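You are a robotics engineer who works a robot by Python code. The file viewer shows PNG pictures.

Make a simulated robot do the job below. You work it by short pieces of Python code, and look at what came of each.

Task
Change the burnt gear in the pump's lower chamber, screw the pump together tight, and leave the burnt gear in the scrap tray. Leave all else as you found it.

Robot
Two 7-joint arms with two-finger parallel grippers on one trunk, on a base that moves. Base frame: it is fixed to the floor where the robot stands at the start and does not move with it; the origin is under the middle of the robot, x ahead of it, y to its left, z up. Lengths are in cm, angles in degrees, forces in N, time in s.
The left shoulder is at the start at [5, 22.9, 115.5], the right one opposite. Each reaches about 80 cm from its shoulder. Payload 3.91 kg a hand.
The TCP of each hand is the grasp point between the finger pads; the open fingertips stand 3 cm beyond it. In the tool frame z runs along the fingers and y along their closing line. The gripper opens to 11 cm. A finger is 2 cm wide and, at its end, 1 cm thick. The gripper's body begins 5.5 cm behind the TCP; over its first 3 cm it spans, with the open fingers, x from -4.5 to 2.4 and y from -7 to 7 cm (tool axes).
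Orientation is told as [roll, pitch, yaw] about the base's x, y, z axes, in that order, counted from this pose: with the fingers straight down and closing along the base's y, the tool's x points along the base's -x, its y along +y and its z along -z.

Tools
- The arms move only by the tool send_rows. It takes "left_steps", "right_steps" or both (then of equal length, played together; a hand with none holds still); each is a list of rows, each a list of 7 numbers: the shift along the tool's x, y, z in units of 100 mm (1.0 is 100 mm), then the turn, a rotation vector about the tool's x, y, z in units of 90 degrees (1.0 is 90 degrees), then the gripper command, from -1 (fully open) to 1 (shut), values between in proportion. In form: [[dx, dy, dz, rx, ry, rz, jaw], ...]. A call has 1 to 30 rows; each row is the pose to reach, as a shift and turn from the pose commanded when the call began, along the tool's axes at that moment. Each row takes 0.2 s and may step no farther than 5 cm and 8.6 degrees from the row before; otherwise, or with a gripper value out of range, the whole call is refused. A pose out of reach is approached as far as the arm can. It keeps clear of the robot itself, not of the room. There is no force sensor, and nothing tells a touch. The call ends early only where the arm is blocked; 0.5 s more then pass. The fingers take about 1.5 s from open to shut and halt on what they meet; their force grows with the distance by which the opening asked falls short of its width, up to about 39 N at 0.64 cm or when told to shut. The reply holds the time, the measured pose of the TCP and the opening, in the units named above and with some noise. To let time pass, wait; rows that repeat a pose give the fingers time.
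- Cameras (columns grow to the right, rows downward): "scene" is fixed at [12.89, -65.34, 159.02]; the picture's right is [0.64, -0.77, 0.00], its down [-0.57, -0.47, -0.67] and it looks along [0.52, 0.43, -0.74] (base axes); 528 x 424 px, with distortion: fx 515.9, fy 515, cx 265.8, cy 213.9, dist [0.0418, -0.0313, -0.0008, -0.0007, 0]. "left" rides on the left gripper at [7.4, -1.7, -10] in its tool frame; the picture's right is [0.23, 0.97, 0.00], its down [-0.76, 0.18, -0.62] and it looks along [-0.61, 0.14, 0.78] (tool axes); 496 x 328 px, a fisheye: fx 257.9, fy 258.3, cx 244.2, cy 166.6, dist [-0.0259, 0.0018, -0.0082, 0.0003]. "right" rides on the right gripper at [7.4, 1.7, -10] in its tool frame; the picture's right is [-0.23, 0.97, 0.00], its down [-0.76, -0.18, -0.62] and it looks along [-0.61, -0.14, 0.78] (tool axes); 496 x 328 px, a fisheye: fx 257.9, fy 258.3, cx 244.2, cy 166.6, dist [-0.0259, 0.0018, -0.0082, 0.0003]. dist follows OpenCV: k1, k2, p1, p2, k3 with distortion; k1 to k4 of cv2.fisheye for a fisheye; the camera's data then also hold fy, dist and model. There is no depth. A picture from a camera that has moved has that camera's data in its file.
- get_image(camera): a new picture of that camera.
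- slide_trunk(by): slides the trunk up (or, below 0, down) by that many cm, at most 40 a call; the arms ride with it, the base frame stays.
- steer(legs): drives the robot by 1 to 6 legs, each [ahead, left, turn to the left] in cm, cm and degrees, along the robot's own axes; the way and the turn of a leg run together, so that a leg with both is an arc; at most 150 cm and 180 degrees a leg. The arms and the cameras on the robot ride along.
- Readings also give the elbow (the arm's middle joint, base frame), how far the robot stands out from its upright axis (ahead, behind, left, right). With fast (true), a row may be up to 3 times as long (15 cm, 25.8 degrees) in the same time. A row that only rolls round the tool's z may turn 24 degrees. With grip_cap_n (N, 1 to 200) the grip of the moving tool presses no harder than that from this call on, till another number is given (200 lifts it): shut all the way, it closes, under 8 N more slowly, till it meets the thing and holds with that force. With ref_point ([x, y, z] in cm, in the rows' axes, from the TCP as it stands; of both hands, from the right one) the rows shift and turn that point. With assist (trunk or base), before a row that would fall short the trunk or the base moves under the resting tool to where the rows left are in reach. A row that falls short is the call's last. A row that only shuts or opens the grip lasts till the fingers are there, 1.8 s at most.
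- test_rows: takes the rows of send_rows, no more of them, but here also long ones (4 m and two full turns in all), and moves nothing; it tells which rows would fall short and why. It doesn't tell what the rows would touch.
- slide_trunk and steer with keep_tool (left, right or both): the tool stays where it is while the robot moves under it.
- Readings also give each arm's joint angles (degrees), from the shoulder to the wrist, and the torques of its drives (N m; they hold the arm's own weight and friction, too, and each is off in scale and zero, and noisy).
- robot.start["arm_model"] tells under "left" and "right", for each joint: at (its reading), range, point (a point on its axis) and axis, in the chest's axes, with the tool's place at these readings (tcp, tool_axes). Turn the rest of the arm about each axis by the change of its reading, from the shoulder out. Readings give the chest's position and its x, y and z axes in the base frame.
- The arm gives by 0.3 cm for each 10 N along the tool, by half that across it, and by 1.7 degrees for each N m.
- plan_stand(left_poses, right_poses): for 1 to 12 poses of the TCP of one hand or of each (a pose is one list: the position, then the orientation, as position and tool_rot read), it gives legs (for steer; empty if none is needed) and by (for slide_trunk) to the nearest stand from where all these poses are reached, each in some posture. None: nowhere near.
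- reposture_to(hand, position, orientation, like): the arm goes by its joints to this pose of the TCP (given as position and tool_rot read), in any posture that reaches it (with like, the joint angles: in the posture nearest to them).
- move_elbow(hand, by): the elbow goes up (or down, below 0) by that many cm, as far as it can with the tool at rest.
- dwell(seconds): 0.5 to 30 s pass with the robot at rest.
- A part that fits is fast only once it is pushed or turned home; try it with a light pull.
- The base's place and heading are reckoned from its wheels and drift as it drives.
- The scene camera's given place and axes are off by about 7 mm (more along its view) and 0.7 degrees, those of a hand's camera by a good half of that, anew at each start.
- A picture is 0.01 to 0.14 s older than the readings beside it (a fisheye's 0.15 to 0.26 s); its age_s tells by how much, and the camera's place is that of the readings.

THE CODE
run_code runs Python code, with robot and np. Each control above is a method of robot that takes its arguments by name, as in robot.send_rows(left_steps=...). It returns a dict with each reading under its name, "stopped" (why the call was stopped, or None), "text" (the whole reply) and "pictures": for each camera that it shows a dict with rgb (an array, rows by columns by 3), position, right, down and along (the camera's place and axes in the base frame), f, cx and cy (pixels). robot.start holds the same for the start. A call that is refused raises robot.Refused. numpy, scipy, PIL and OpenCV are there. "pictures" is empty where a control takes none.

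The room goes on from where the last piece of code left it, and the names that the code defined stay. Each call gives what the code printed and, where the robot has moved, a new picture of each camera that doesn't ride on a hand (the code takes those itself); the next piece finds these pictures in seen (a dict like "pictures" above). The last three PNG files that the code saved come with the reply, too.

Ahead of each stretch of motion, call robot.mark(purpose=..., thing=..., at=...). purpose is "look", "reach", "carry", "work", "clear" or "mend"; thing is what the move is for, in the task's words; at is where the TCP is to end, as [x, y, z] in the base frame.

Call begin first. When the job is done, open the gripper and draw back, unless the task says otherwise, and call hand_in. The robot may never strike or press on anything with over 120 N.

Request:
begin()

```text
The code runs in /workdir/runs/start0.
time: 0.0
left_position: [47.48, 7.19, 103.93]
left_tool_rot: [0.0, 0.0, 0.1]
left_finger_gap: 10.99
left_joint angles: [88.9, 22.8, -75.1, 90.0, -91.0, 104.4, -113.0]
left_joint torques: [10.14, -0.47, 4.65, 1.86, 0.11, 0.16, 0.14]
left_elbow: [34.25, 33.06, 115.42]
right_position: [35.45, -21.77, 101.19]
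right_tool_rot: [0.2, -0.1, 0.0]
right_finger_gap: 11.03
right_joint angles: [63.3, 51.8, -48.6, 126.8, -91.8, 115.1, -111.3]
right_joint torques: [6.44, 0.92, 4.19, 0.8, -0.01, -0.02, 0.05]
right_elbow: [23.93, -46.21, 107.59]
trunk travel left (down, up): [-37.5, 12.8]
robot x, y, heading: [0.25, 0.12, 0.1]
stands out: [52.0, 29.5, 39.7, 53.3]
chest position: [-0.01, 0.05, 115.53]
chest axes: [[1.0, 0.0, 0.0], [0.0, 1.0, 0.0], [0.0, 0.0, 1.0]]
at 0 s; pictures: scene
```

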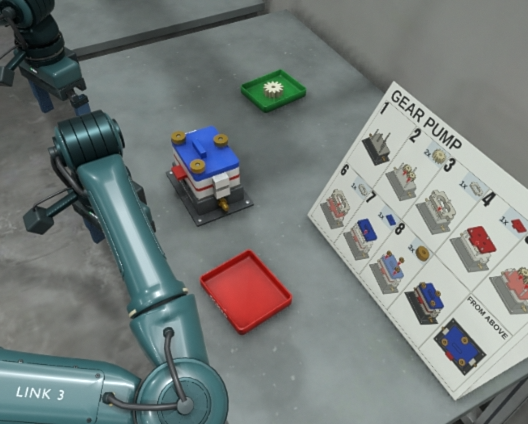

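```python
from PIL import Image
import cv2, json
print({k:v for k,v in robot.start.items() if k not in('pictures','text')})
def save(p,name,s=2,crop=None):
    im=Image.fromarray(p['rgb'])
    if crop: im=im.crop(crop)
    im=im.resize((int(im.width*s),int(im.height*s)),Image.LANCZOS); im.save(name)
P={}
for c in ['scene','left','right']:
    r=robot.get_image(camera=c)
    P[c]=r['pictures'][c]
    print(c,{k:v for k,v in P[c].items() if k!='rgb'})
    save(P[c],c+'.png',3 if c=='scene' else 2.5)
```

```text
{'stopped': None, 'time': 0.0, 'left_position': [47.48, 7.19, 103.93], 'left_tool_rot': [0.0, 0.0, 0.1], 'left_finger_gap': 10.99, 'left_joint angles': [88.9, 22.8, -75.1, 90.0, -91.0, 104.4, -113.0], 'left_joint torques': [10.14, -0.47, 4.65, 1.86, 0.11, 0.16, 0.14], 'left_elbow': [34.25, 33.06, 115.42], 'right_position': [35.45, -21.77, 101.19], 'right_tool_rot': [0.2, -0.1, 0.0], 'right_finger_gap': 11.03, 'right_joint angles': [63.3, 51.8, -48.6, 126.8, -91.8, 115.1, -111.3], 'right_joint torques': [6.44, 0.92, 4.19, 0.8, -0.01, -0.02, 0.05], 'right_elbow': [23.93, -46.21, 107.59], 'trunk travel left (down, up)': [-37.5, 12.8], 'robot x, y, heading': [0.25, 0.12, 0.1], 'stands out': [52.0, 29.5, 39.7, 53.3], 'chest position': [-0.01, 0.05, 115.53], 'chest axes': [[1.0, 0.0, 0.0], [0.0, 1.0, 0.0], [0.0, 0.0, 1.0]], 'arm_model': {'left': {'at': [88.92, 22.77, -75.13, 90.04, -91.01, 104.45, -112.98], 'range': [[-66.0, 170.0], [-23.0, 147.0], [-147.0, 147.0], [2.0, 144.0], [-164.0, 164.0], [-115.0, 115.0], [-172.0, 172.0]], 'point': [[5.0, 16.46, 0.0], [5.0, 22.9, 0.0], [13.57, 26.5, -0.16], [34.34, 33.12, -0.04], [39.81, 25.33, 2.32], [47.53, 7.15, 7.41], [47.53, 7.15, 1.91]], 'axis': [[0.0, -1.0, 0.0], [0.0188, 0.0, 0.9998], [-0.9219, -0.387, 0.0173], [0.0811, -0.2366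, -0.9682], [-0.3782, 0.8914, -0.2496], [0.9206, 0.3906, -0.0001], [0.0, 0.0001, 1.0]], 'slides': [False, False, False, False, False, False, False], 'tcp': [47.53, 7.14, -11.59], 'tool_axes': [[-1.0, -0.0002, 0.0], [-0.0002, 1.0, -0.0001], [0.0, -0.0001, -1.0]]}, 'right': {'at': [63.25, 51.83, -48.58, 126.83, -91.75, 115.11, -111.3], 'range': [[-66.0, 170.0], [-23.0, 147.0], [-147.0, 147.0], [2.0, 144.0], [-164.0, 164.0], [-115.0, 115.0], [-172.0, 172.0]], 'point': [[5.0, -16.46, 0.0], [5.0, -22.9, 0.0], [10.13, -30.21, -2.59], [23.76, -46.35, -7.97], [28.78, -38.96, -3.92], [35.49, -21.78, 4.79], [35.5, -21.77, -0.71]], 'axis': [[0.0, -1.0, 0.0], [-0.4501, 0.0, -0.893], [0.5518, -0.7862, -0.2781], [-0.127, -0.4088, 0.9037], [0.3289, 0.8422, 0.4272], [-0.9315, 0.3639, -0.0001], [0.0013, 0.0029, -1.0]], 'slides': [False, False, False, False, False, False, False], 'tcp': [35.52, -21.73, -14.21], 'tool_axes': [[-1.0, 0.0006, -0.0013], [0.0006, 1.0, 0.0029], [0.0013, 0.0029, -1.0]]}}}
scene {'position': array([ 12.89, -65.34, 159.02]), 'right': array([ 0.6406, -0.7679,  0.    ]), 'down': array([-0.5685, -0.4743, -0.6722]), 'along': array([ 0.5162,  0.4307, -0.7403]), 'f': 515.9, 'cx': 265.8, 'cy': 213.9, 'fy': 515.0, 'dist': array([ 0.0418, -0.0313, -0.0008, -0.0007,  0.    ]), 'model': 'radial', 'age_s': 0.082}
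left {'position': array([ 40.18,   5.39, 113.93]), 'right': array([-0.2292,  0.9734, -0.0023]), 'down': array([0.761 , 0.1806, 0.6231]), 'along': array([ 0.6069,  0.141 , -0.7822]), 'f': 257.9, 'cx': 244.2, 'cy': 166.6, 'fy': 258.3, 'dist': array([-0.0259,  0.0018, -0.0082,  0.0003]), 'model': 'fisheye', 'age_s': 0.175}
right {'position': array([ 28.22, -20.12, 111.24]), 'right': array([0.2287, 0.9735, 0.0036]), 'down': array([ 0.7603, -0.181 ,  0.624 ]), 'along': array([ 0.608 , -0.1401, -0.7815]), 'f': 257.9, 'cx': 244.2, 'cy': 166.6, 'fy': 258.3, 'dist': array([-0.0259,  0.0018, -0.0082,  0.0003]), 'model': 'fisheye', 'age_s': 0.211}
at 0 s; pictures: scene.png, left.png, right.png
```

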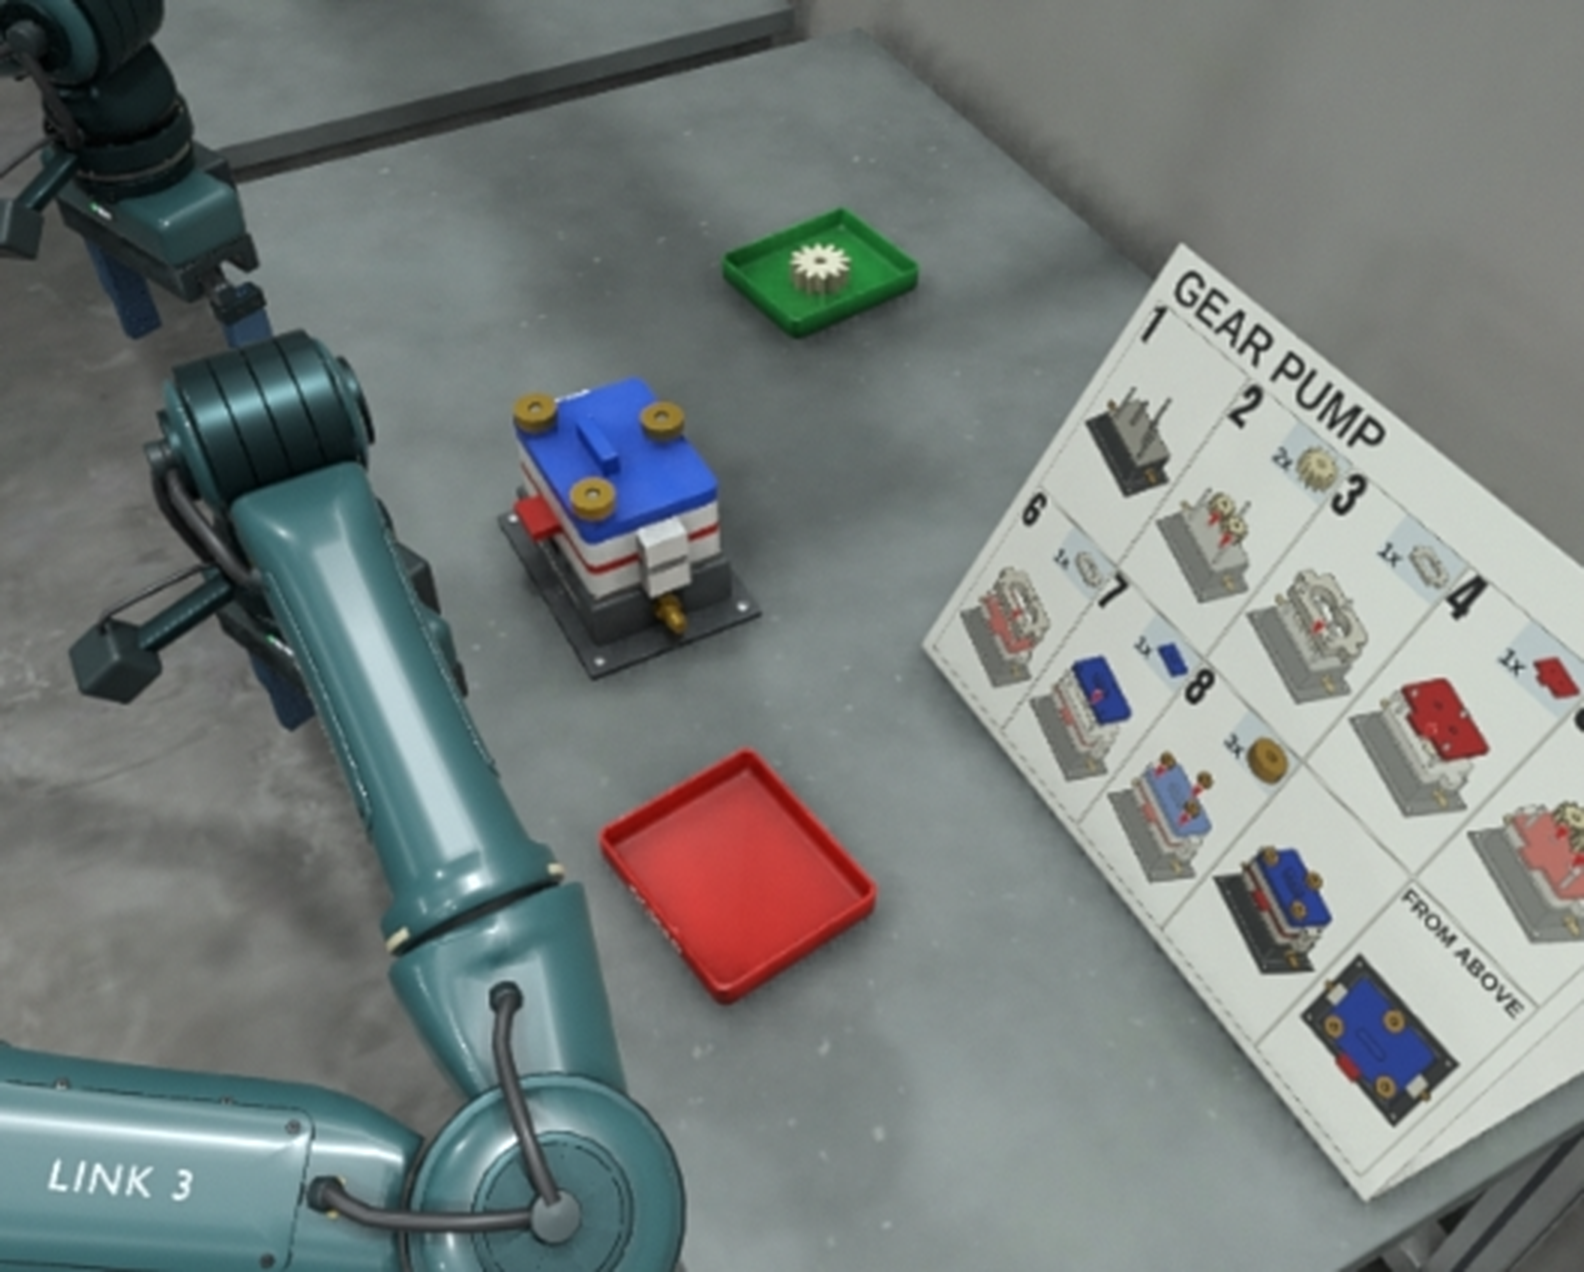

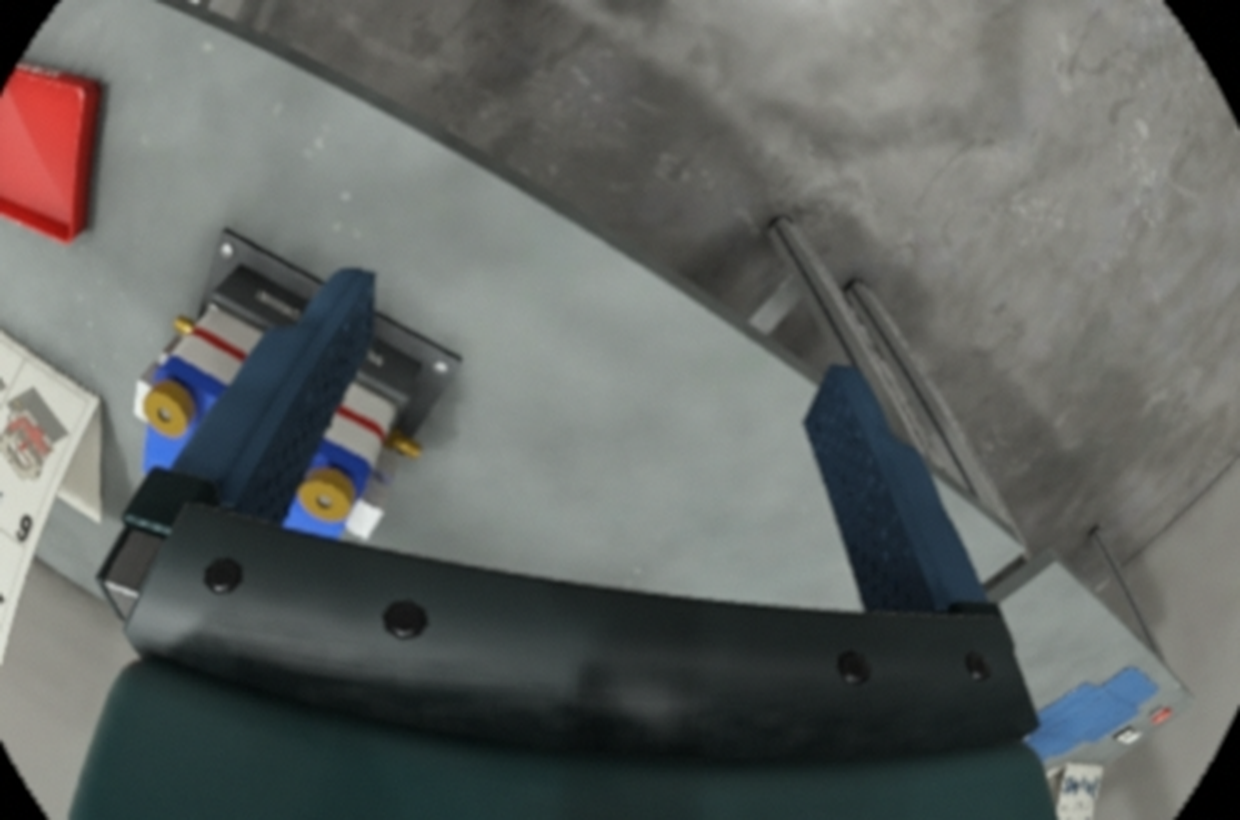

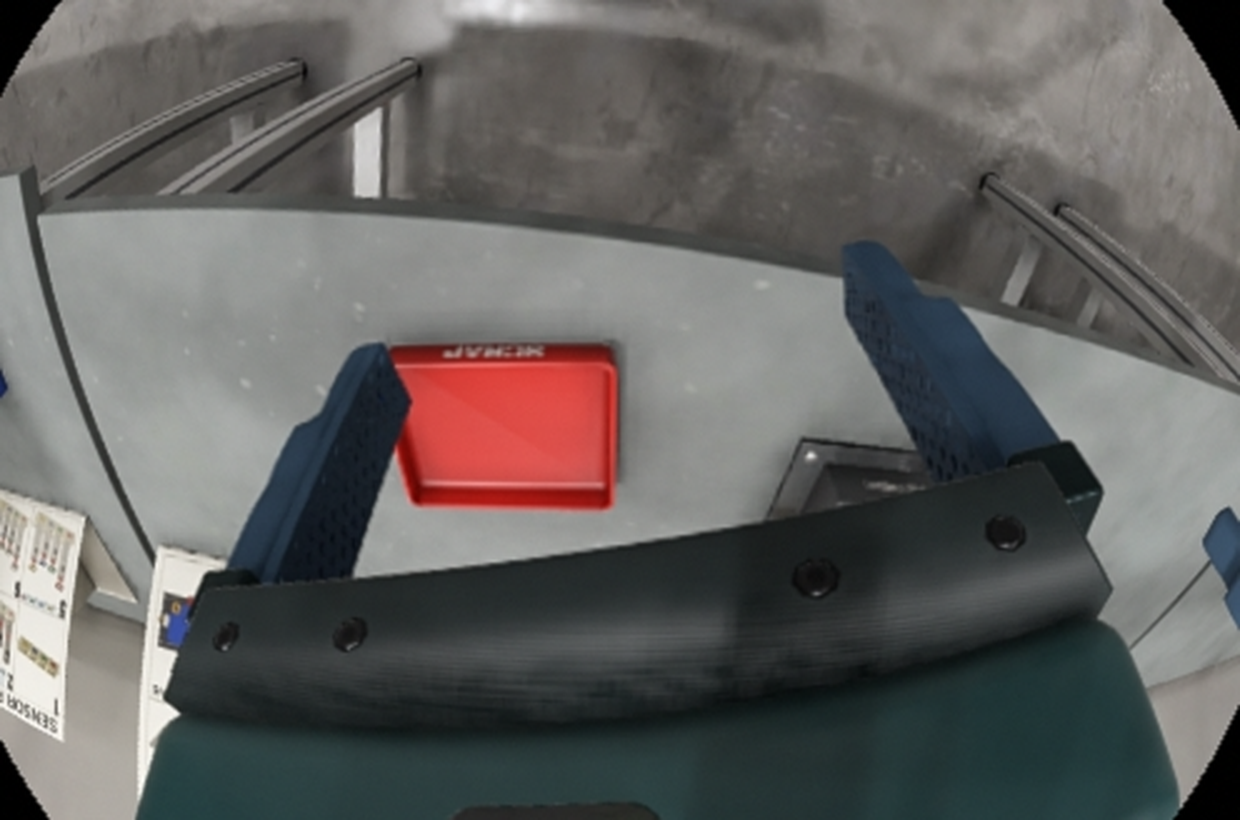

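```python
def grab(c,n=6):
    ps=[robot.get_image(camera=c)['pictures'][c] for i in range(n)]
    p=dict(ps[-1]); p['rgb']=np.mean([q['rgb'].astype(float) for q in ps],0).round().astype(np.uint8)
    return p
S0=grab('scene',12)
save(S0,'a.png',7,(305,80,528,260))
save(S0,'b.png',7,(305,200,528,405))
save(S0,'c.png',10,(150,110,270,235))
```

```text
at 0 s; pictures: a.png, b.png, c.png
```

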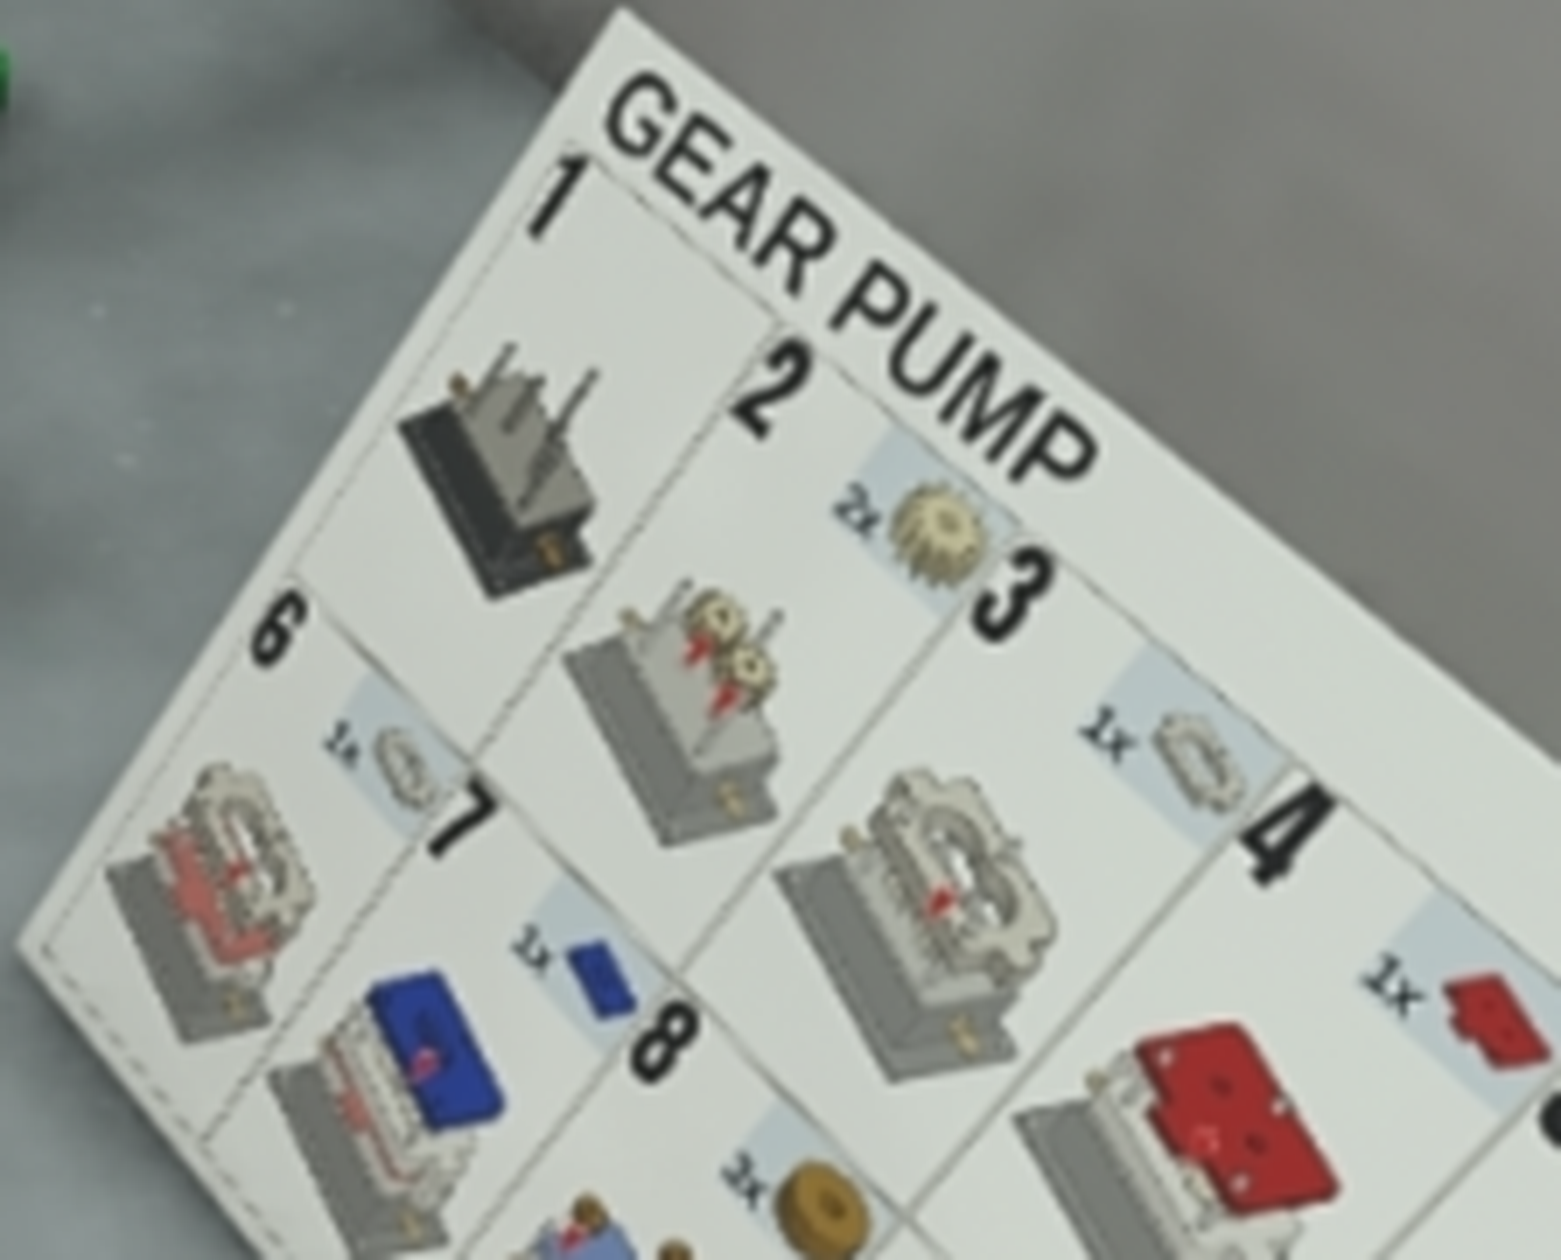

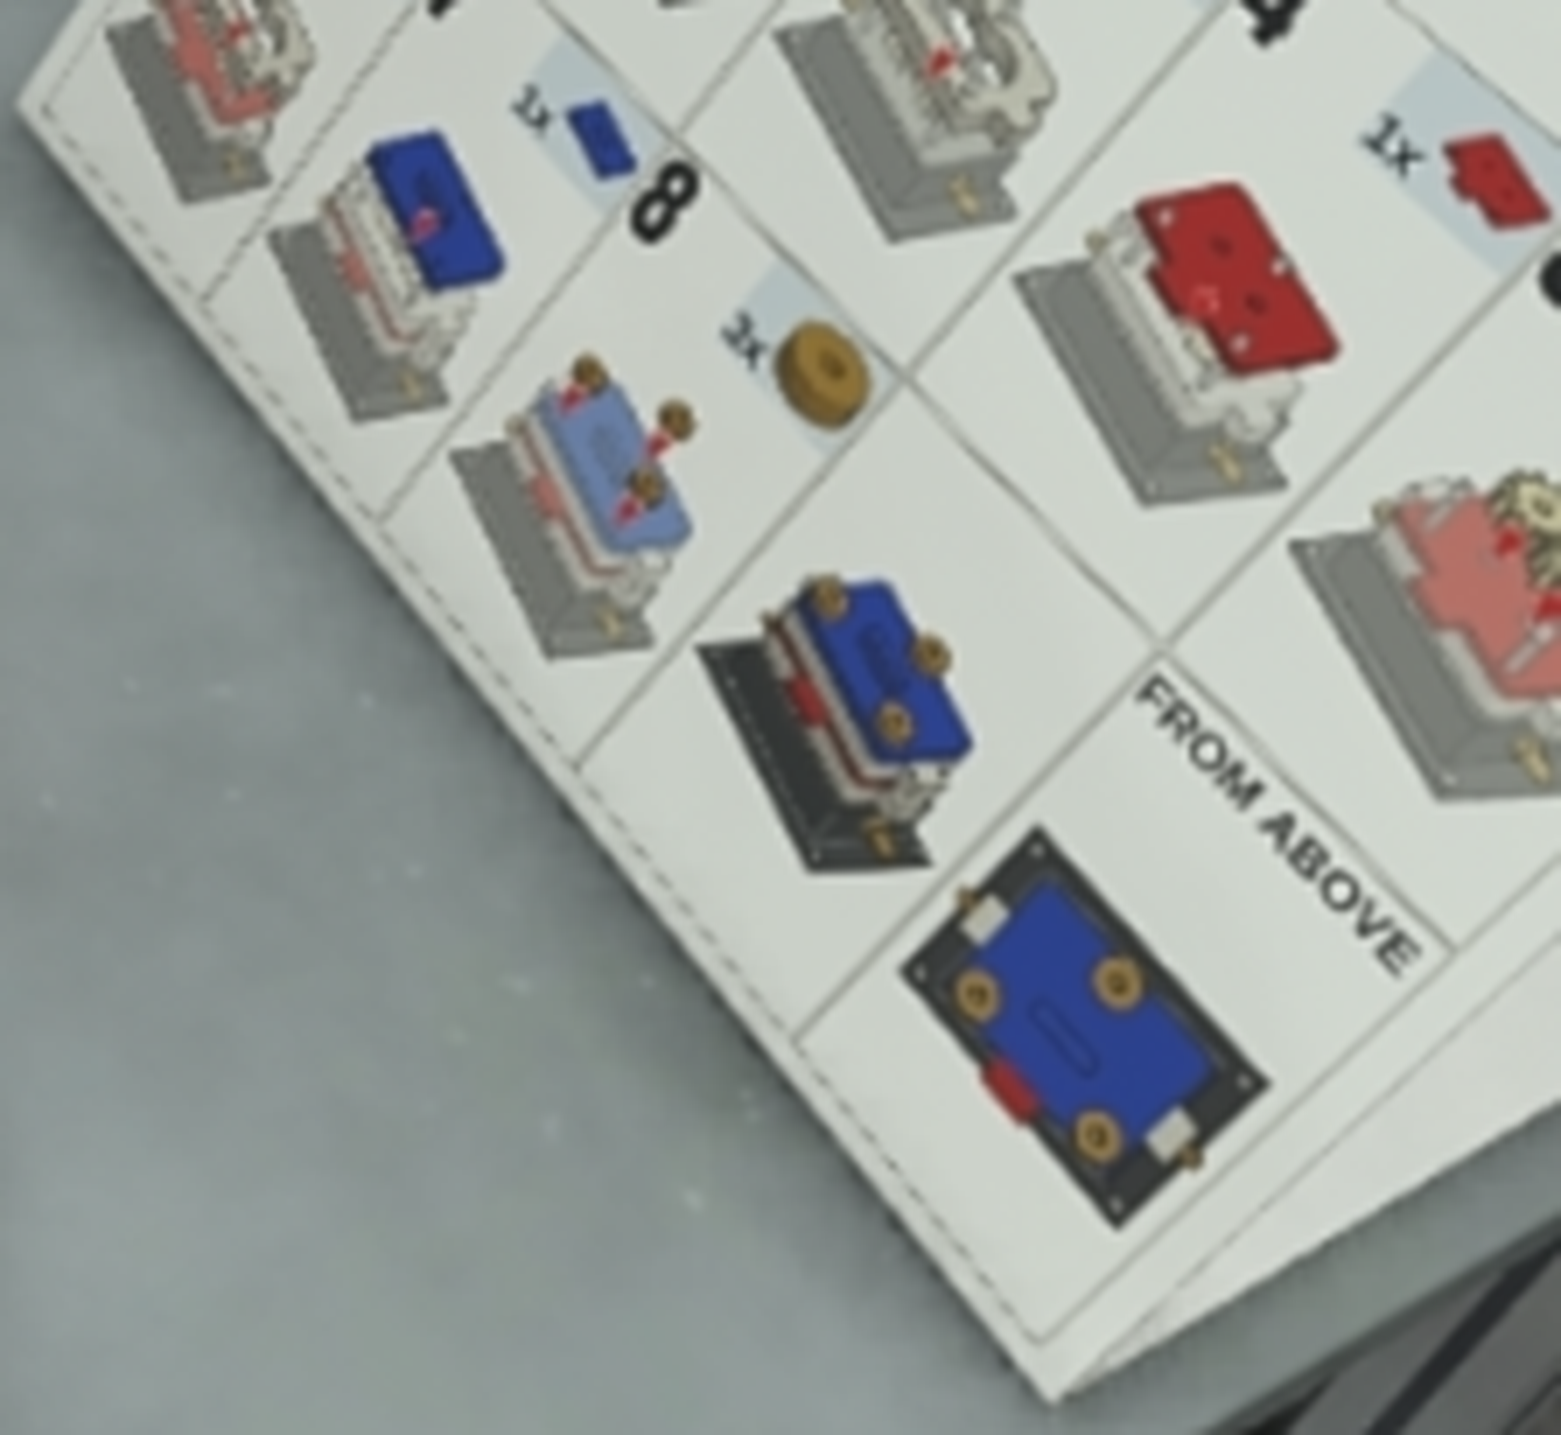

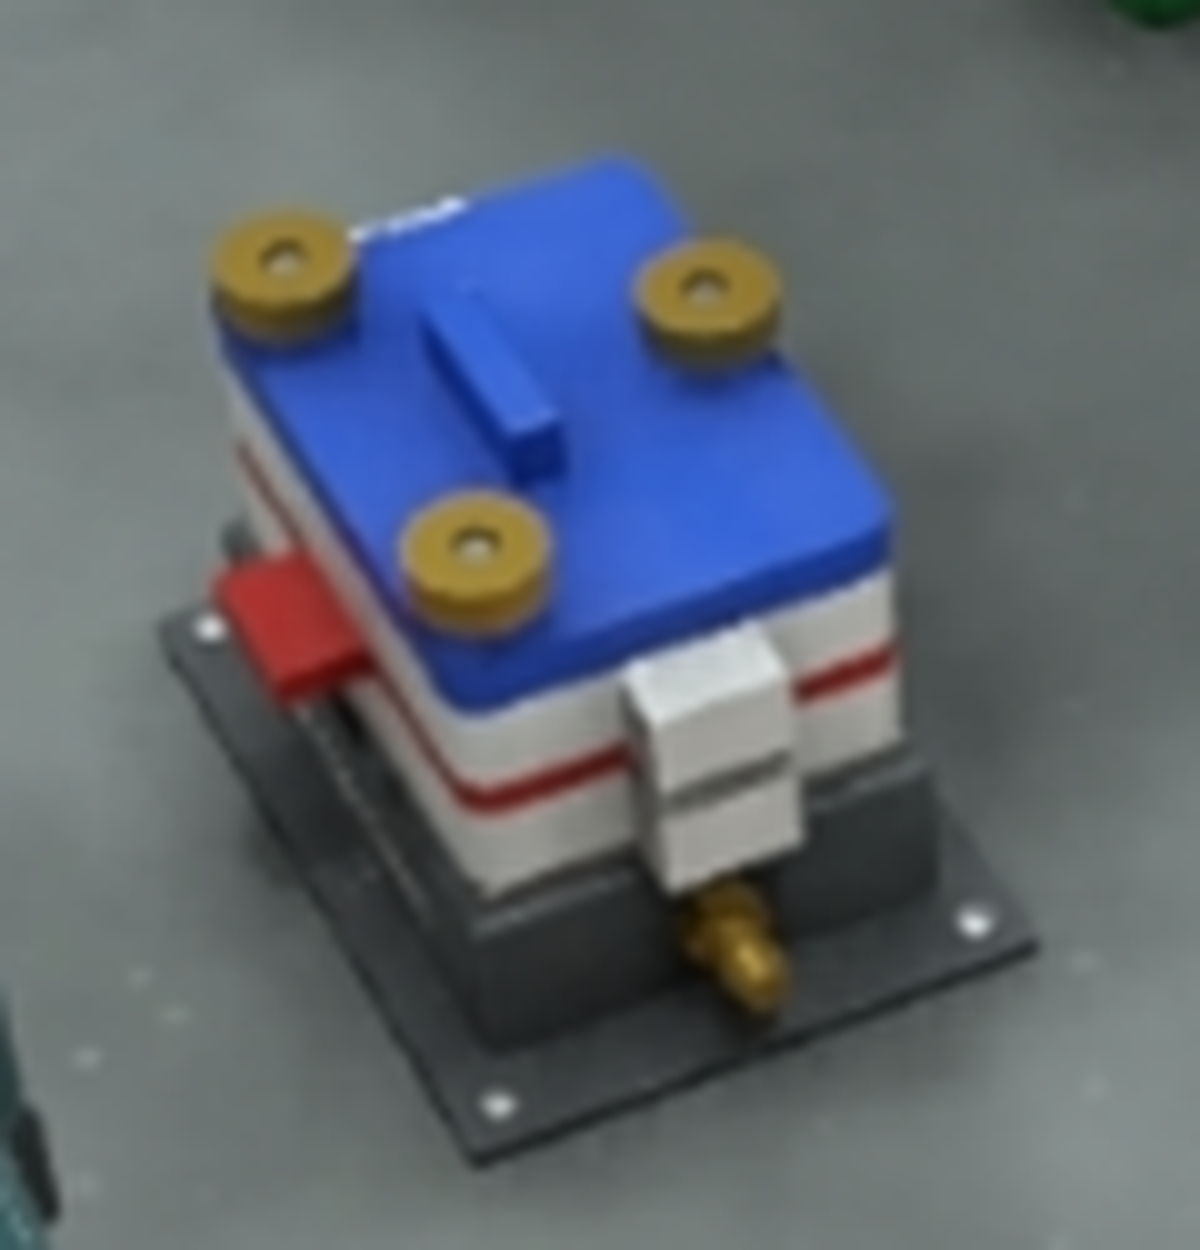

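```python
from scipy.spatial.transform import Rotation as Rot
from scipy.optimize import least_squares
from PIL import ImageDraw
def K(p): return np.array([[p['f'],0,p['cx']],[0,p['fy'],p['cy']],[0,0,1.]])
def Rc(p):
    M=np.array([p['right'],p['down'],p['along']],float); u,s,vt=np.linalg.svd(M); return u@vt
def ray(p,u,v):
    pt=np.array([[[u,v]]],float)
    if p['model']=='fisheye':
        x=(u-p['cx'])/p['f']; y=(v-p['cy'])/p['fy']; rd=np.hypot(x,y); k=p['dist']; th=rd
        for i in range(20):
            th=rd/(1+k[0]*th**2+k[1]*th**4+k[2]*th**6+k[3]*th**8)
        d=np.array([np.sin(th)*x/max(rd,1e-9),np.sin(th)*y/max(rd,1e-9),np.cos(th)])
    else:
        q=cv2.undistortPoints(pt,K(p),np.array(p['dist'],float))[0,0]; d=np.array([q[0],q[1],1])
    d=Rc(p).T@d; return d/np.linalg.norm(d)
def proj(p,X):
    X=np.atleast_2d(np.array(X,float)); c=(X-p['position'])@Rc(p).T; k=p['dist']
    if p['model']=='fisheye':
        r=np.hypot(c[:,0],c[:,1]); th=np.arctan2(r,c[:,2]); td=th*(1+k[0]*th**2+k[1]*th**4+k[2]*th**6+k[3]*th**8)
        x=c[:,0]/np.maximum(r,1e-9)*td; y=c[:,1]/np.maximum(r,1e-9)*td
    else:
        a=c[:,0]/c[:,2]; b=c[:,1]/c[:,2]; r2=a*a+b*b; f=1+k[0]*r2+k[1]*r2**2+k[4]*r2**3
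        x=a*f+2*k[2]*a*b+k[3]*(r2+2*a*a); y=b*f+k[2]*(r2+2*b*b)+2*k[3]*a*b
    return np.stack([x*p['f']+p['cx'],y*p['fy']+p['cy']],1)
def onz(p,u,v,z):
    d=ray(p,u,v); return p['position']+d*(z-p['position'][2])/d[2]
def tri(obs):
    A=np.zeros((3,3)); b=np.zeros(3)
    for p,u,v in obs:
        d=ray(p,u,v); M=np.eye(3)-np.outer(d,d); A+=M; b+=M@p['position']
    X=np.linalg.solve(A,b)
    return X.round(2),[np.round(proj(p,X)[0]-[u,v],1).tolist() for p,u,v in obs]
def view(p,name,crop=None,s=6,grid=10,pts=None,lines=None,gam=1.0):
    rgb=p['rgb']
    if gam!=1: rgb=(255*(rgb/255.)**gam).astype(np.uint8)
    H,W=rgb.shape[:2]
    if crop is None: crop=(0,0,W,H)
    crop=tuple(int(c) for c in crop)
    im=Image.fromarray(rgb).crop(crop); im=im.resize((int(im.width*s),int(im.height*s)),Image.BICUBIC)
    d=ImageDraw.Draw(im)
    f=lambda u,v:((u-crop[0]+.5)*s,(v-crop[1]+.5)*s)
    if grid:
        for u in range((crop[0]//grid+1)*grid,crop[2],grid):
            x=f(u,0)[0]; d.line([x,0,x,8],fill=(255,255,0)); d.text((x+2,8),str(u),fill=(255,255,0))
            for v in range((crop[1]//grid+1)*grid,crop[3],grid):
                y=f(0,v)[1]; d.ellipse([x-1,y-1,x+1,y+1],fill=(255,255,0))
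        for v in range((crop[1]//grid+1)*grid,crop[3],grid):
            y=f(0,v)[1]; d.line([0,y,8,y],fill=(255,255,0)); d.text((10,y-5),str(v),fill=(255,255,0))
    if pts is not None:
        for u,v in proj(p,pts):
            x,y=f(u,v); d.line([x-5,y,x+5,y],fill=(0,255,0)); d.line([x,y-5,x,y+5],fill=(0,255,0))
    if lines is not None:
        for L in lines:
            d.line([f(u,v) for u,v in proj(p,L)],fill=(0,255,255),width=1)
    im.save(name)
L0=grab('left',8); R0=grab('right',8)
view(L0,'a.png',(40,80,200,225),8)
view(R0,'b.png',(140,120,400,220),6)
view(S0,'c.png',(150,110,270,235),10)
```

```text
at 0 s; pictures: a.png, b.png, c.png
```

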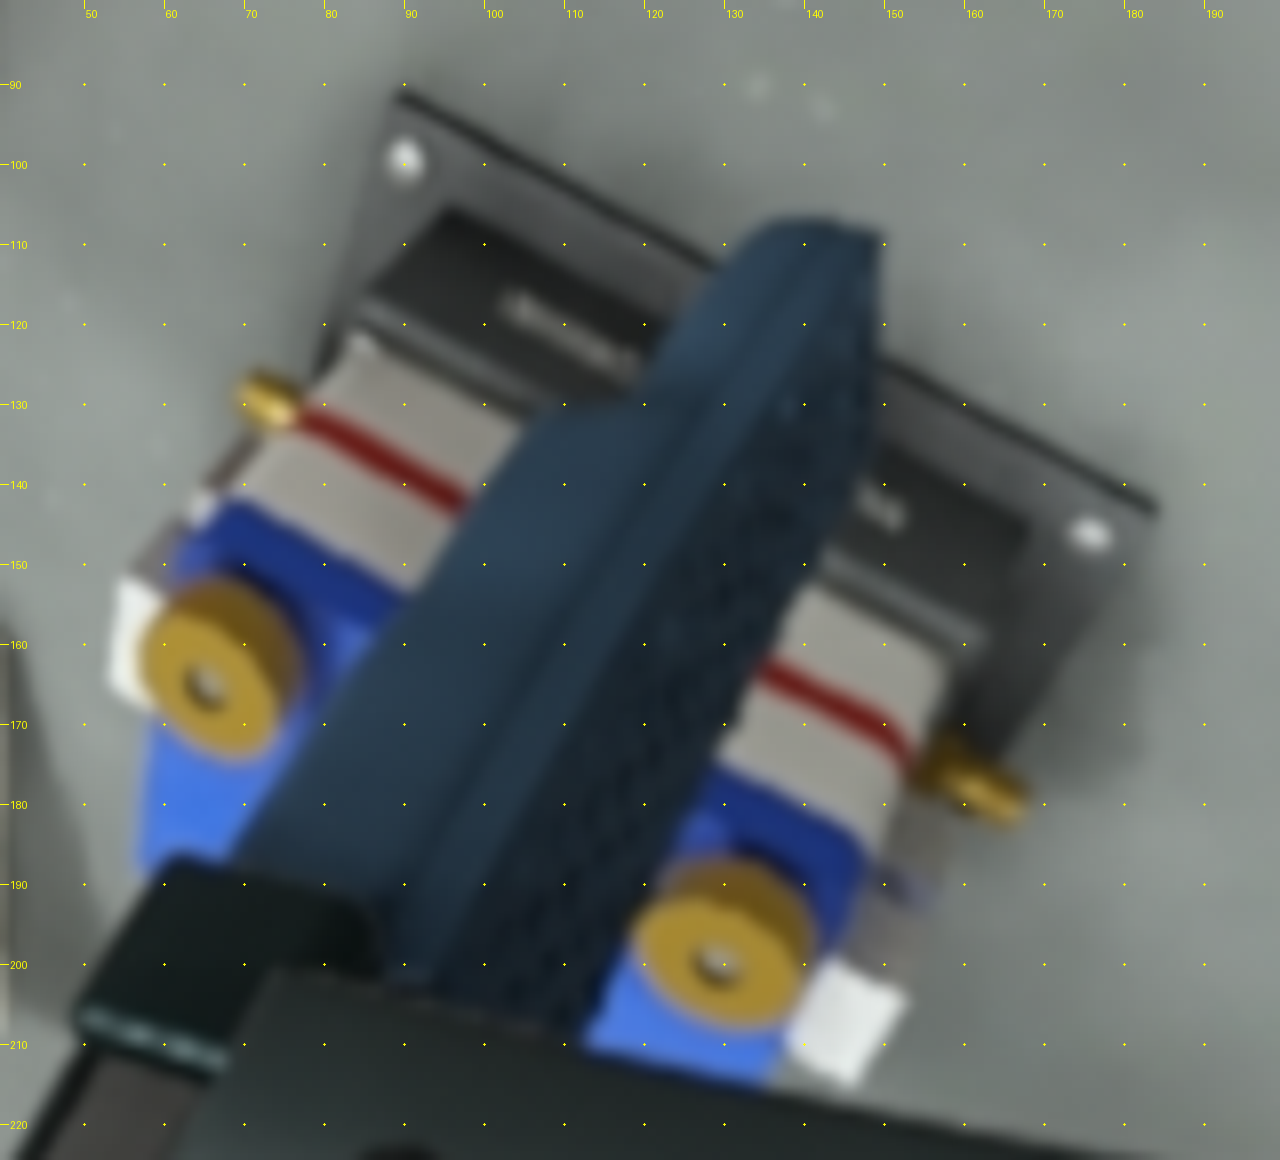

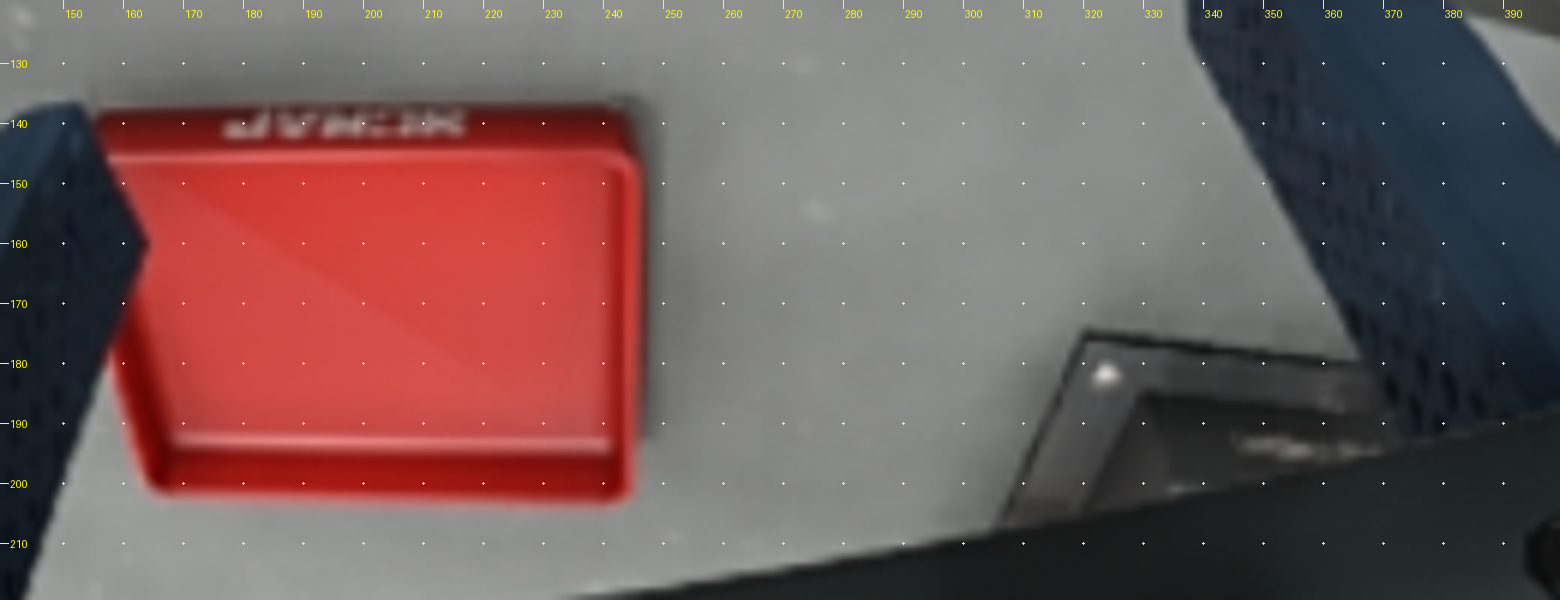

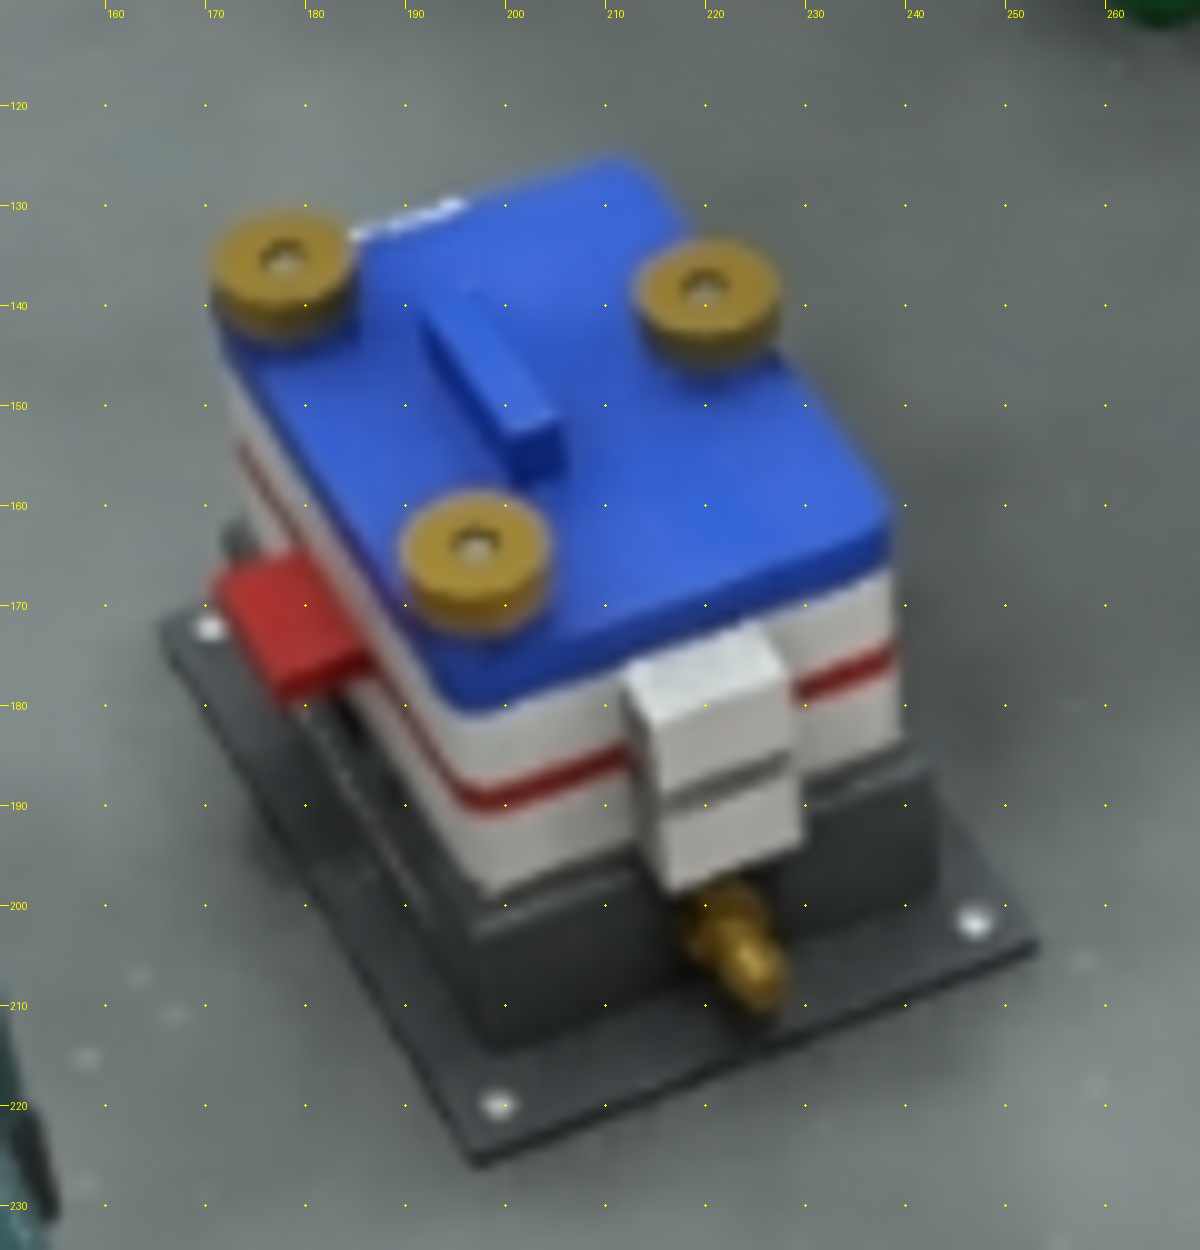

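```python
print('screw near right',tri([(S0,199.3,220),(L0,90.1,99.4),(R0,323.8,181.7)]))
print(' L,R',tri([(L0,90.1,99.4),(R0,323.8,181.7)]))
print('screw near left',tri([(S0,170.4,172.2),(L0,175.8,146.2)]))
print('nut R',tri([(S0,197.1,164.0),(L0,65.2,165.3)]))
print('nut L',tri([(S0,177.8,135.3),(L0,129.0,200.3)]))
for nm,(u,v) in dict(scr1=(199.3,220),scr2=(170.4,172.2),scr3=(247,201.7)).items(): print(nm,onz(S0,u,v,77.5))
view(S0,'a.png',(230,60,320,120),12)
view(S0,'b.png',(190,240,305,345),10)
```

```text
screw near right (array([ 55.97, -13.38,  83.77]), [[3.2, 1.4], [-0.1, -4.8], [5.2, 3.0]])
 L,R (array([ 57.07, -13.97,  82.36]), [[1.5, -2.4], [-0.5, 2.7]])
screw near left (array([60.97,  0.58, 85.1 ]), [[0.5, -0.9], [0.2, -1.5]])
nut R (array([ 58.82, -10.75,  95.41]), [[0.3, -0.6], [0.1, -1.1]])
nut L (array([61.79, -2.6 , 95.82]), [[-0.0, 0.0], [0.0, 0.1]])
scr1 [59.40234431 -8.26423382 77.5       ]
scr2 [65.63778458  7.2214304  77.5       ]
scr3 [ 69.86617042 -12.46561749  77.5       ]
at 0 s; pictures: a.png, b.png
```

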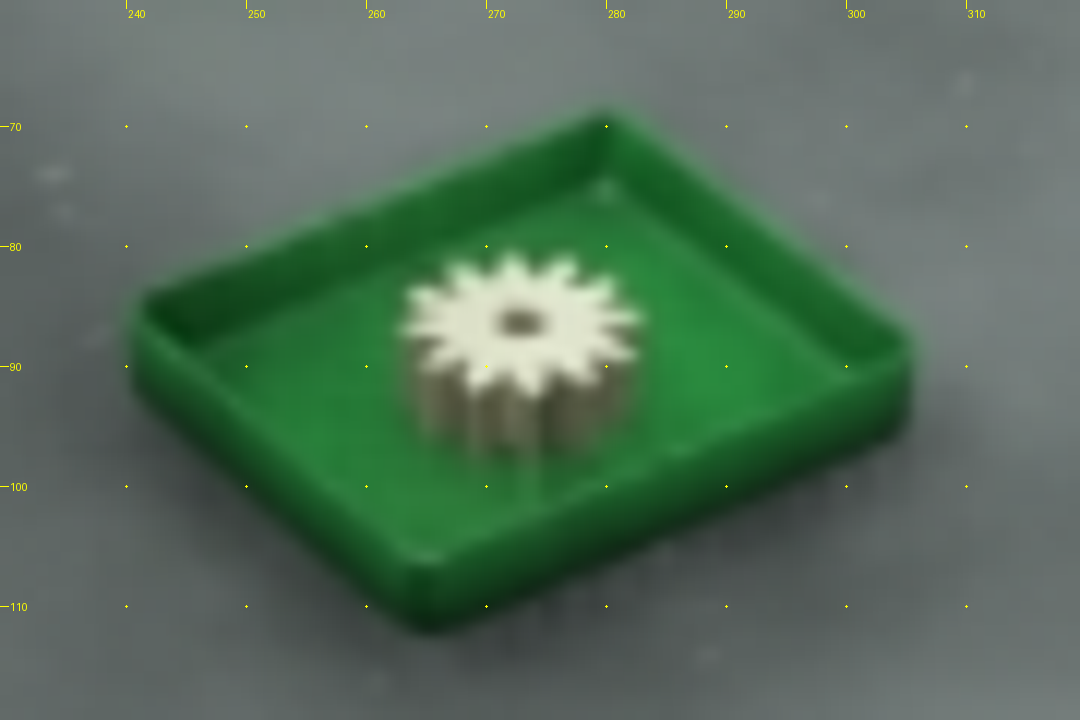

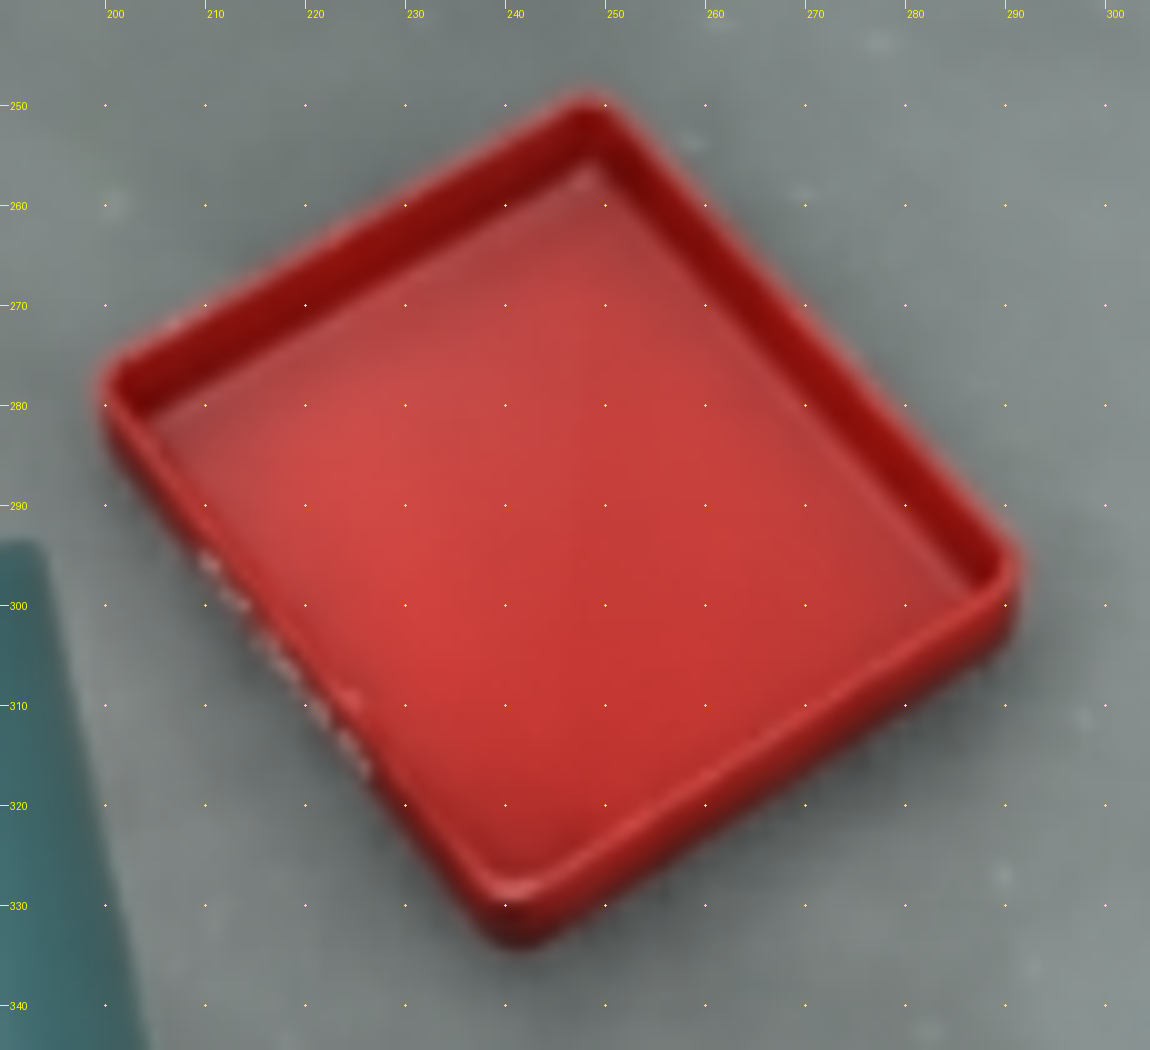

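```python
zt=84.5
def pr(nm,p,pts,z): print(nm,[onz(p,u,v,z)[:2].round(1).tolist() for u,v in pts])
pr('screws',S0,[(199.3,220),(170.4,172.2),(247,201.7)],zt+.5)
pr('screwsL',L0,[(90.1,99.4),(175.8,146.2)],zt+.5)
pr('screwsR',R0,[(323.8,181.7)],zt+.5)
pr('nuts',S0,[(197.1,164.0),(177.8,135.3),(220,138.5)],95.5)
pr('green',S0,[(240.5,85),(280,68.5),(305.5,88),(265,107)],zt+2)
pr('gear',S0,[(272.8,86.4),(263,87),(283,86)],zt+2)
pr('red',S0,[(199,277),(248,249),(292,296),(241,330)],zt+2)
pr('redR',R0,[(245,145),(244,203),(164,202)],zt+2)
pr('board',S0,[(307.5,215),(455,400)],zt)
pr('table far',S0,[(285,10),(85,60),(460,422),(527,365)],zt)
pr('edge R',R0,[(17,85),(120,83),(240,95),(330,108),(490,155)],zt)
pr('edge L',L0,[(60,0),(160,47),(240,97),(320,153),(408,222)],zt)
# top-down ortho map from scene
def ortho(p,z,x0,x1,y0,y1,s=10):
    xs=np.arange(x1,x0,-1/s); ys=np.arange(y1,y0,-1/s)
    X,Y=np.meshgrid(xs,ys,indexing='ij'); uv=proj(p,np.stack([X.ravel(),Y.ravel(),np.full(X.size,z)],1)).astype(np.float32)
    return cv2.remap(p['rgb'],uv[:,0].reshape(X.shape),uv[:,1].reshape(X.shape),cv2.INTER_CUBIC)
def orthosave(p,z,x0,x1,y0,y1,name,s=10,g=10,lines=None):
    im=Image.fromarray(ortho(p,z,x0,x1,y0,y1,s)); d=ImageDraw.Draw(im)
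    for x in np.arange(np.ceil(x0/g)*g,x1,g):
        d.text((2,(x1-x)*s),'%g'%x,fill=(255,255,0))
        for y in np.arange(np.ceil(y0/g)*g,y1,g):
            a,b=(y1-y)*s,(x1-x)*s; d.ellipse([a-1.5,b-1.5,a+1.5,b+1.5],fill=(255,255,0))
    for y in np.arange(np.ceil(y0/g)*g,y1,g): d.text(((y1-y)*s,2),'%g'%y,fill=(255,255,0))
    if lines is not None:
        for L in lines: d.line([((y1-q[1])*s,(x1-q[0])*s) for q in L],fill=(0,255,255))
    im.save(name)
orthosave(S0,zt,20,125,-70,55,'a.png')
orthosave(R0,zt,20,125,-70,55,'b.png')
orthosave(L0,zt,20,125,-70,55,'c.png')
```

```text
screws [[55.1, -13.5], [60.8, 0.5], [64.6, -17.3]]
screwsL [[56.1, -12.6], [61.3, 0.6]]
screwsR [[53.9, -14.4]]
nuts [[58.6, -10.9], [62.0, -2.3], [66.6, -9.1]]
green [[92.3, 8.9], [104.1, 6.1], [101.4, -4.0], [89.3, -1.4]]
gear [[96.9, 2.5], [95.1, 4.2], [98.6, 0.7]]
red [[45.0, -23.7], [54.9, -26.2], [52.1, -38.3], [42.0, -36.0]]
redR [[44.4, -23.7], [53.8, -26.1], [51.1, -37.3]]
board [[69.8, -28.4], [54.3, -66.8]]
table far [[132.4, 26.8], [76.5, 50.0], [51.8, -68.8], [66.4, -72.7]]
edge R [[26.5, -53.8], [33.5, -36.2], [39.0, -23.0], [42.7, -13.0], [57.5, 23.4]]
edge L [[41.9, -18.5], [47.9, -3.0], [52.5, 7.7], [58.0, 20.8], [69.8, 49.4]]
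at 0 s; pictures: a.png, b.png, c.png
```

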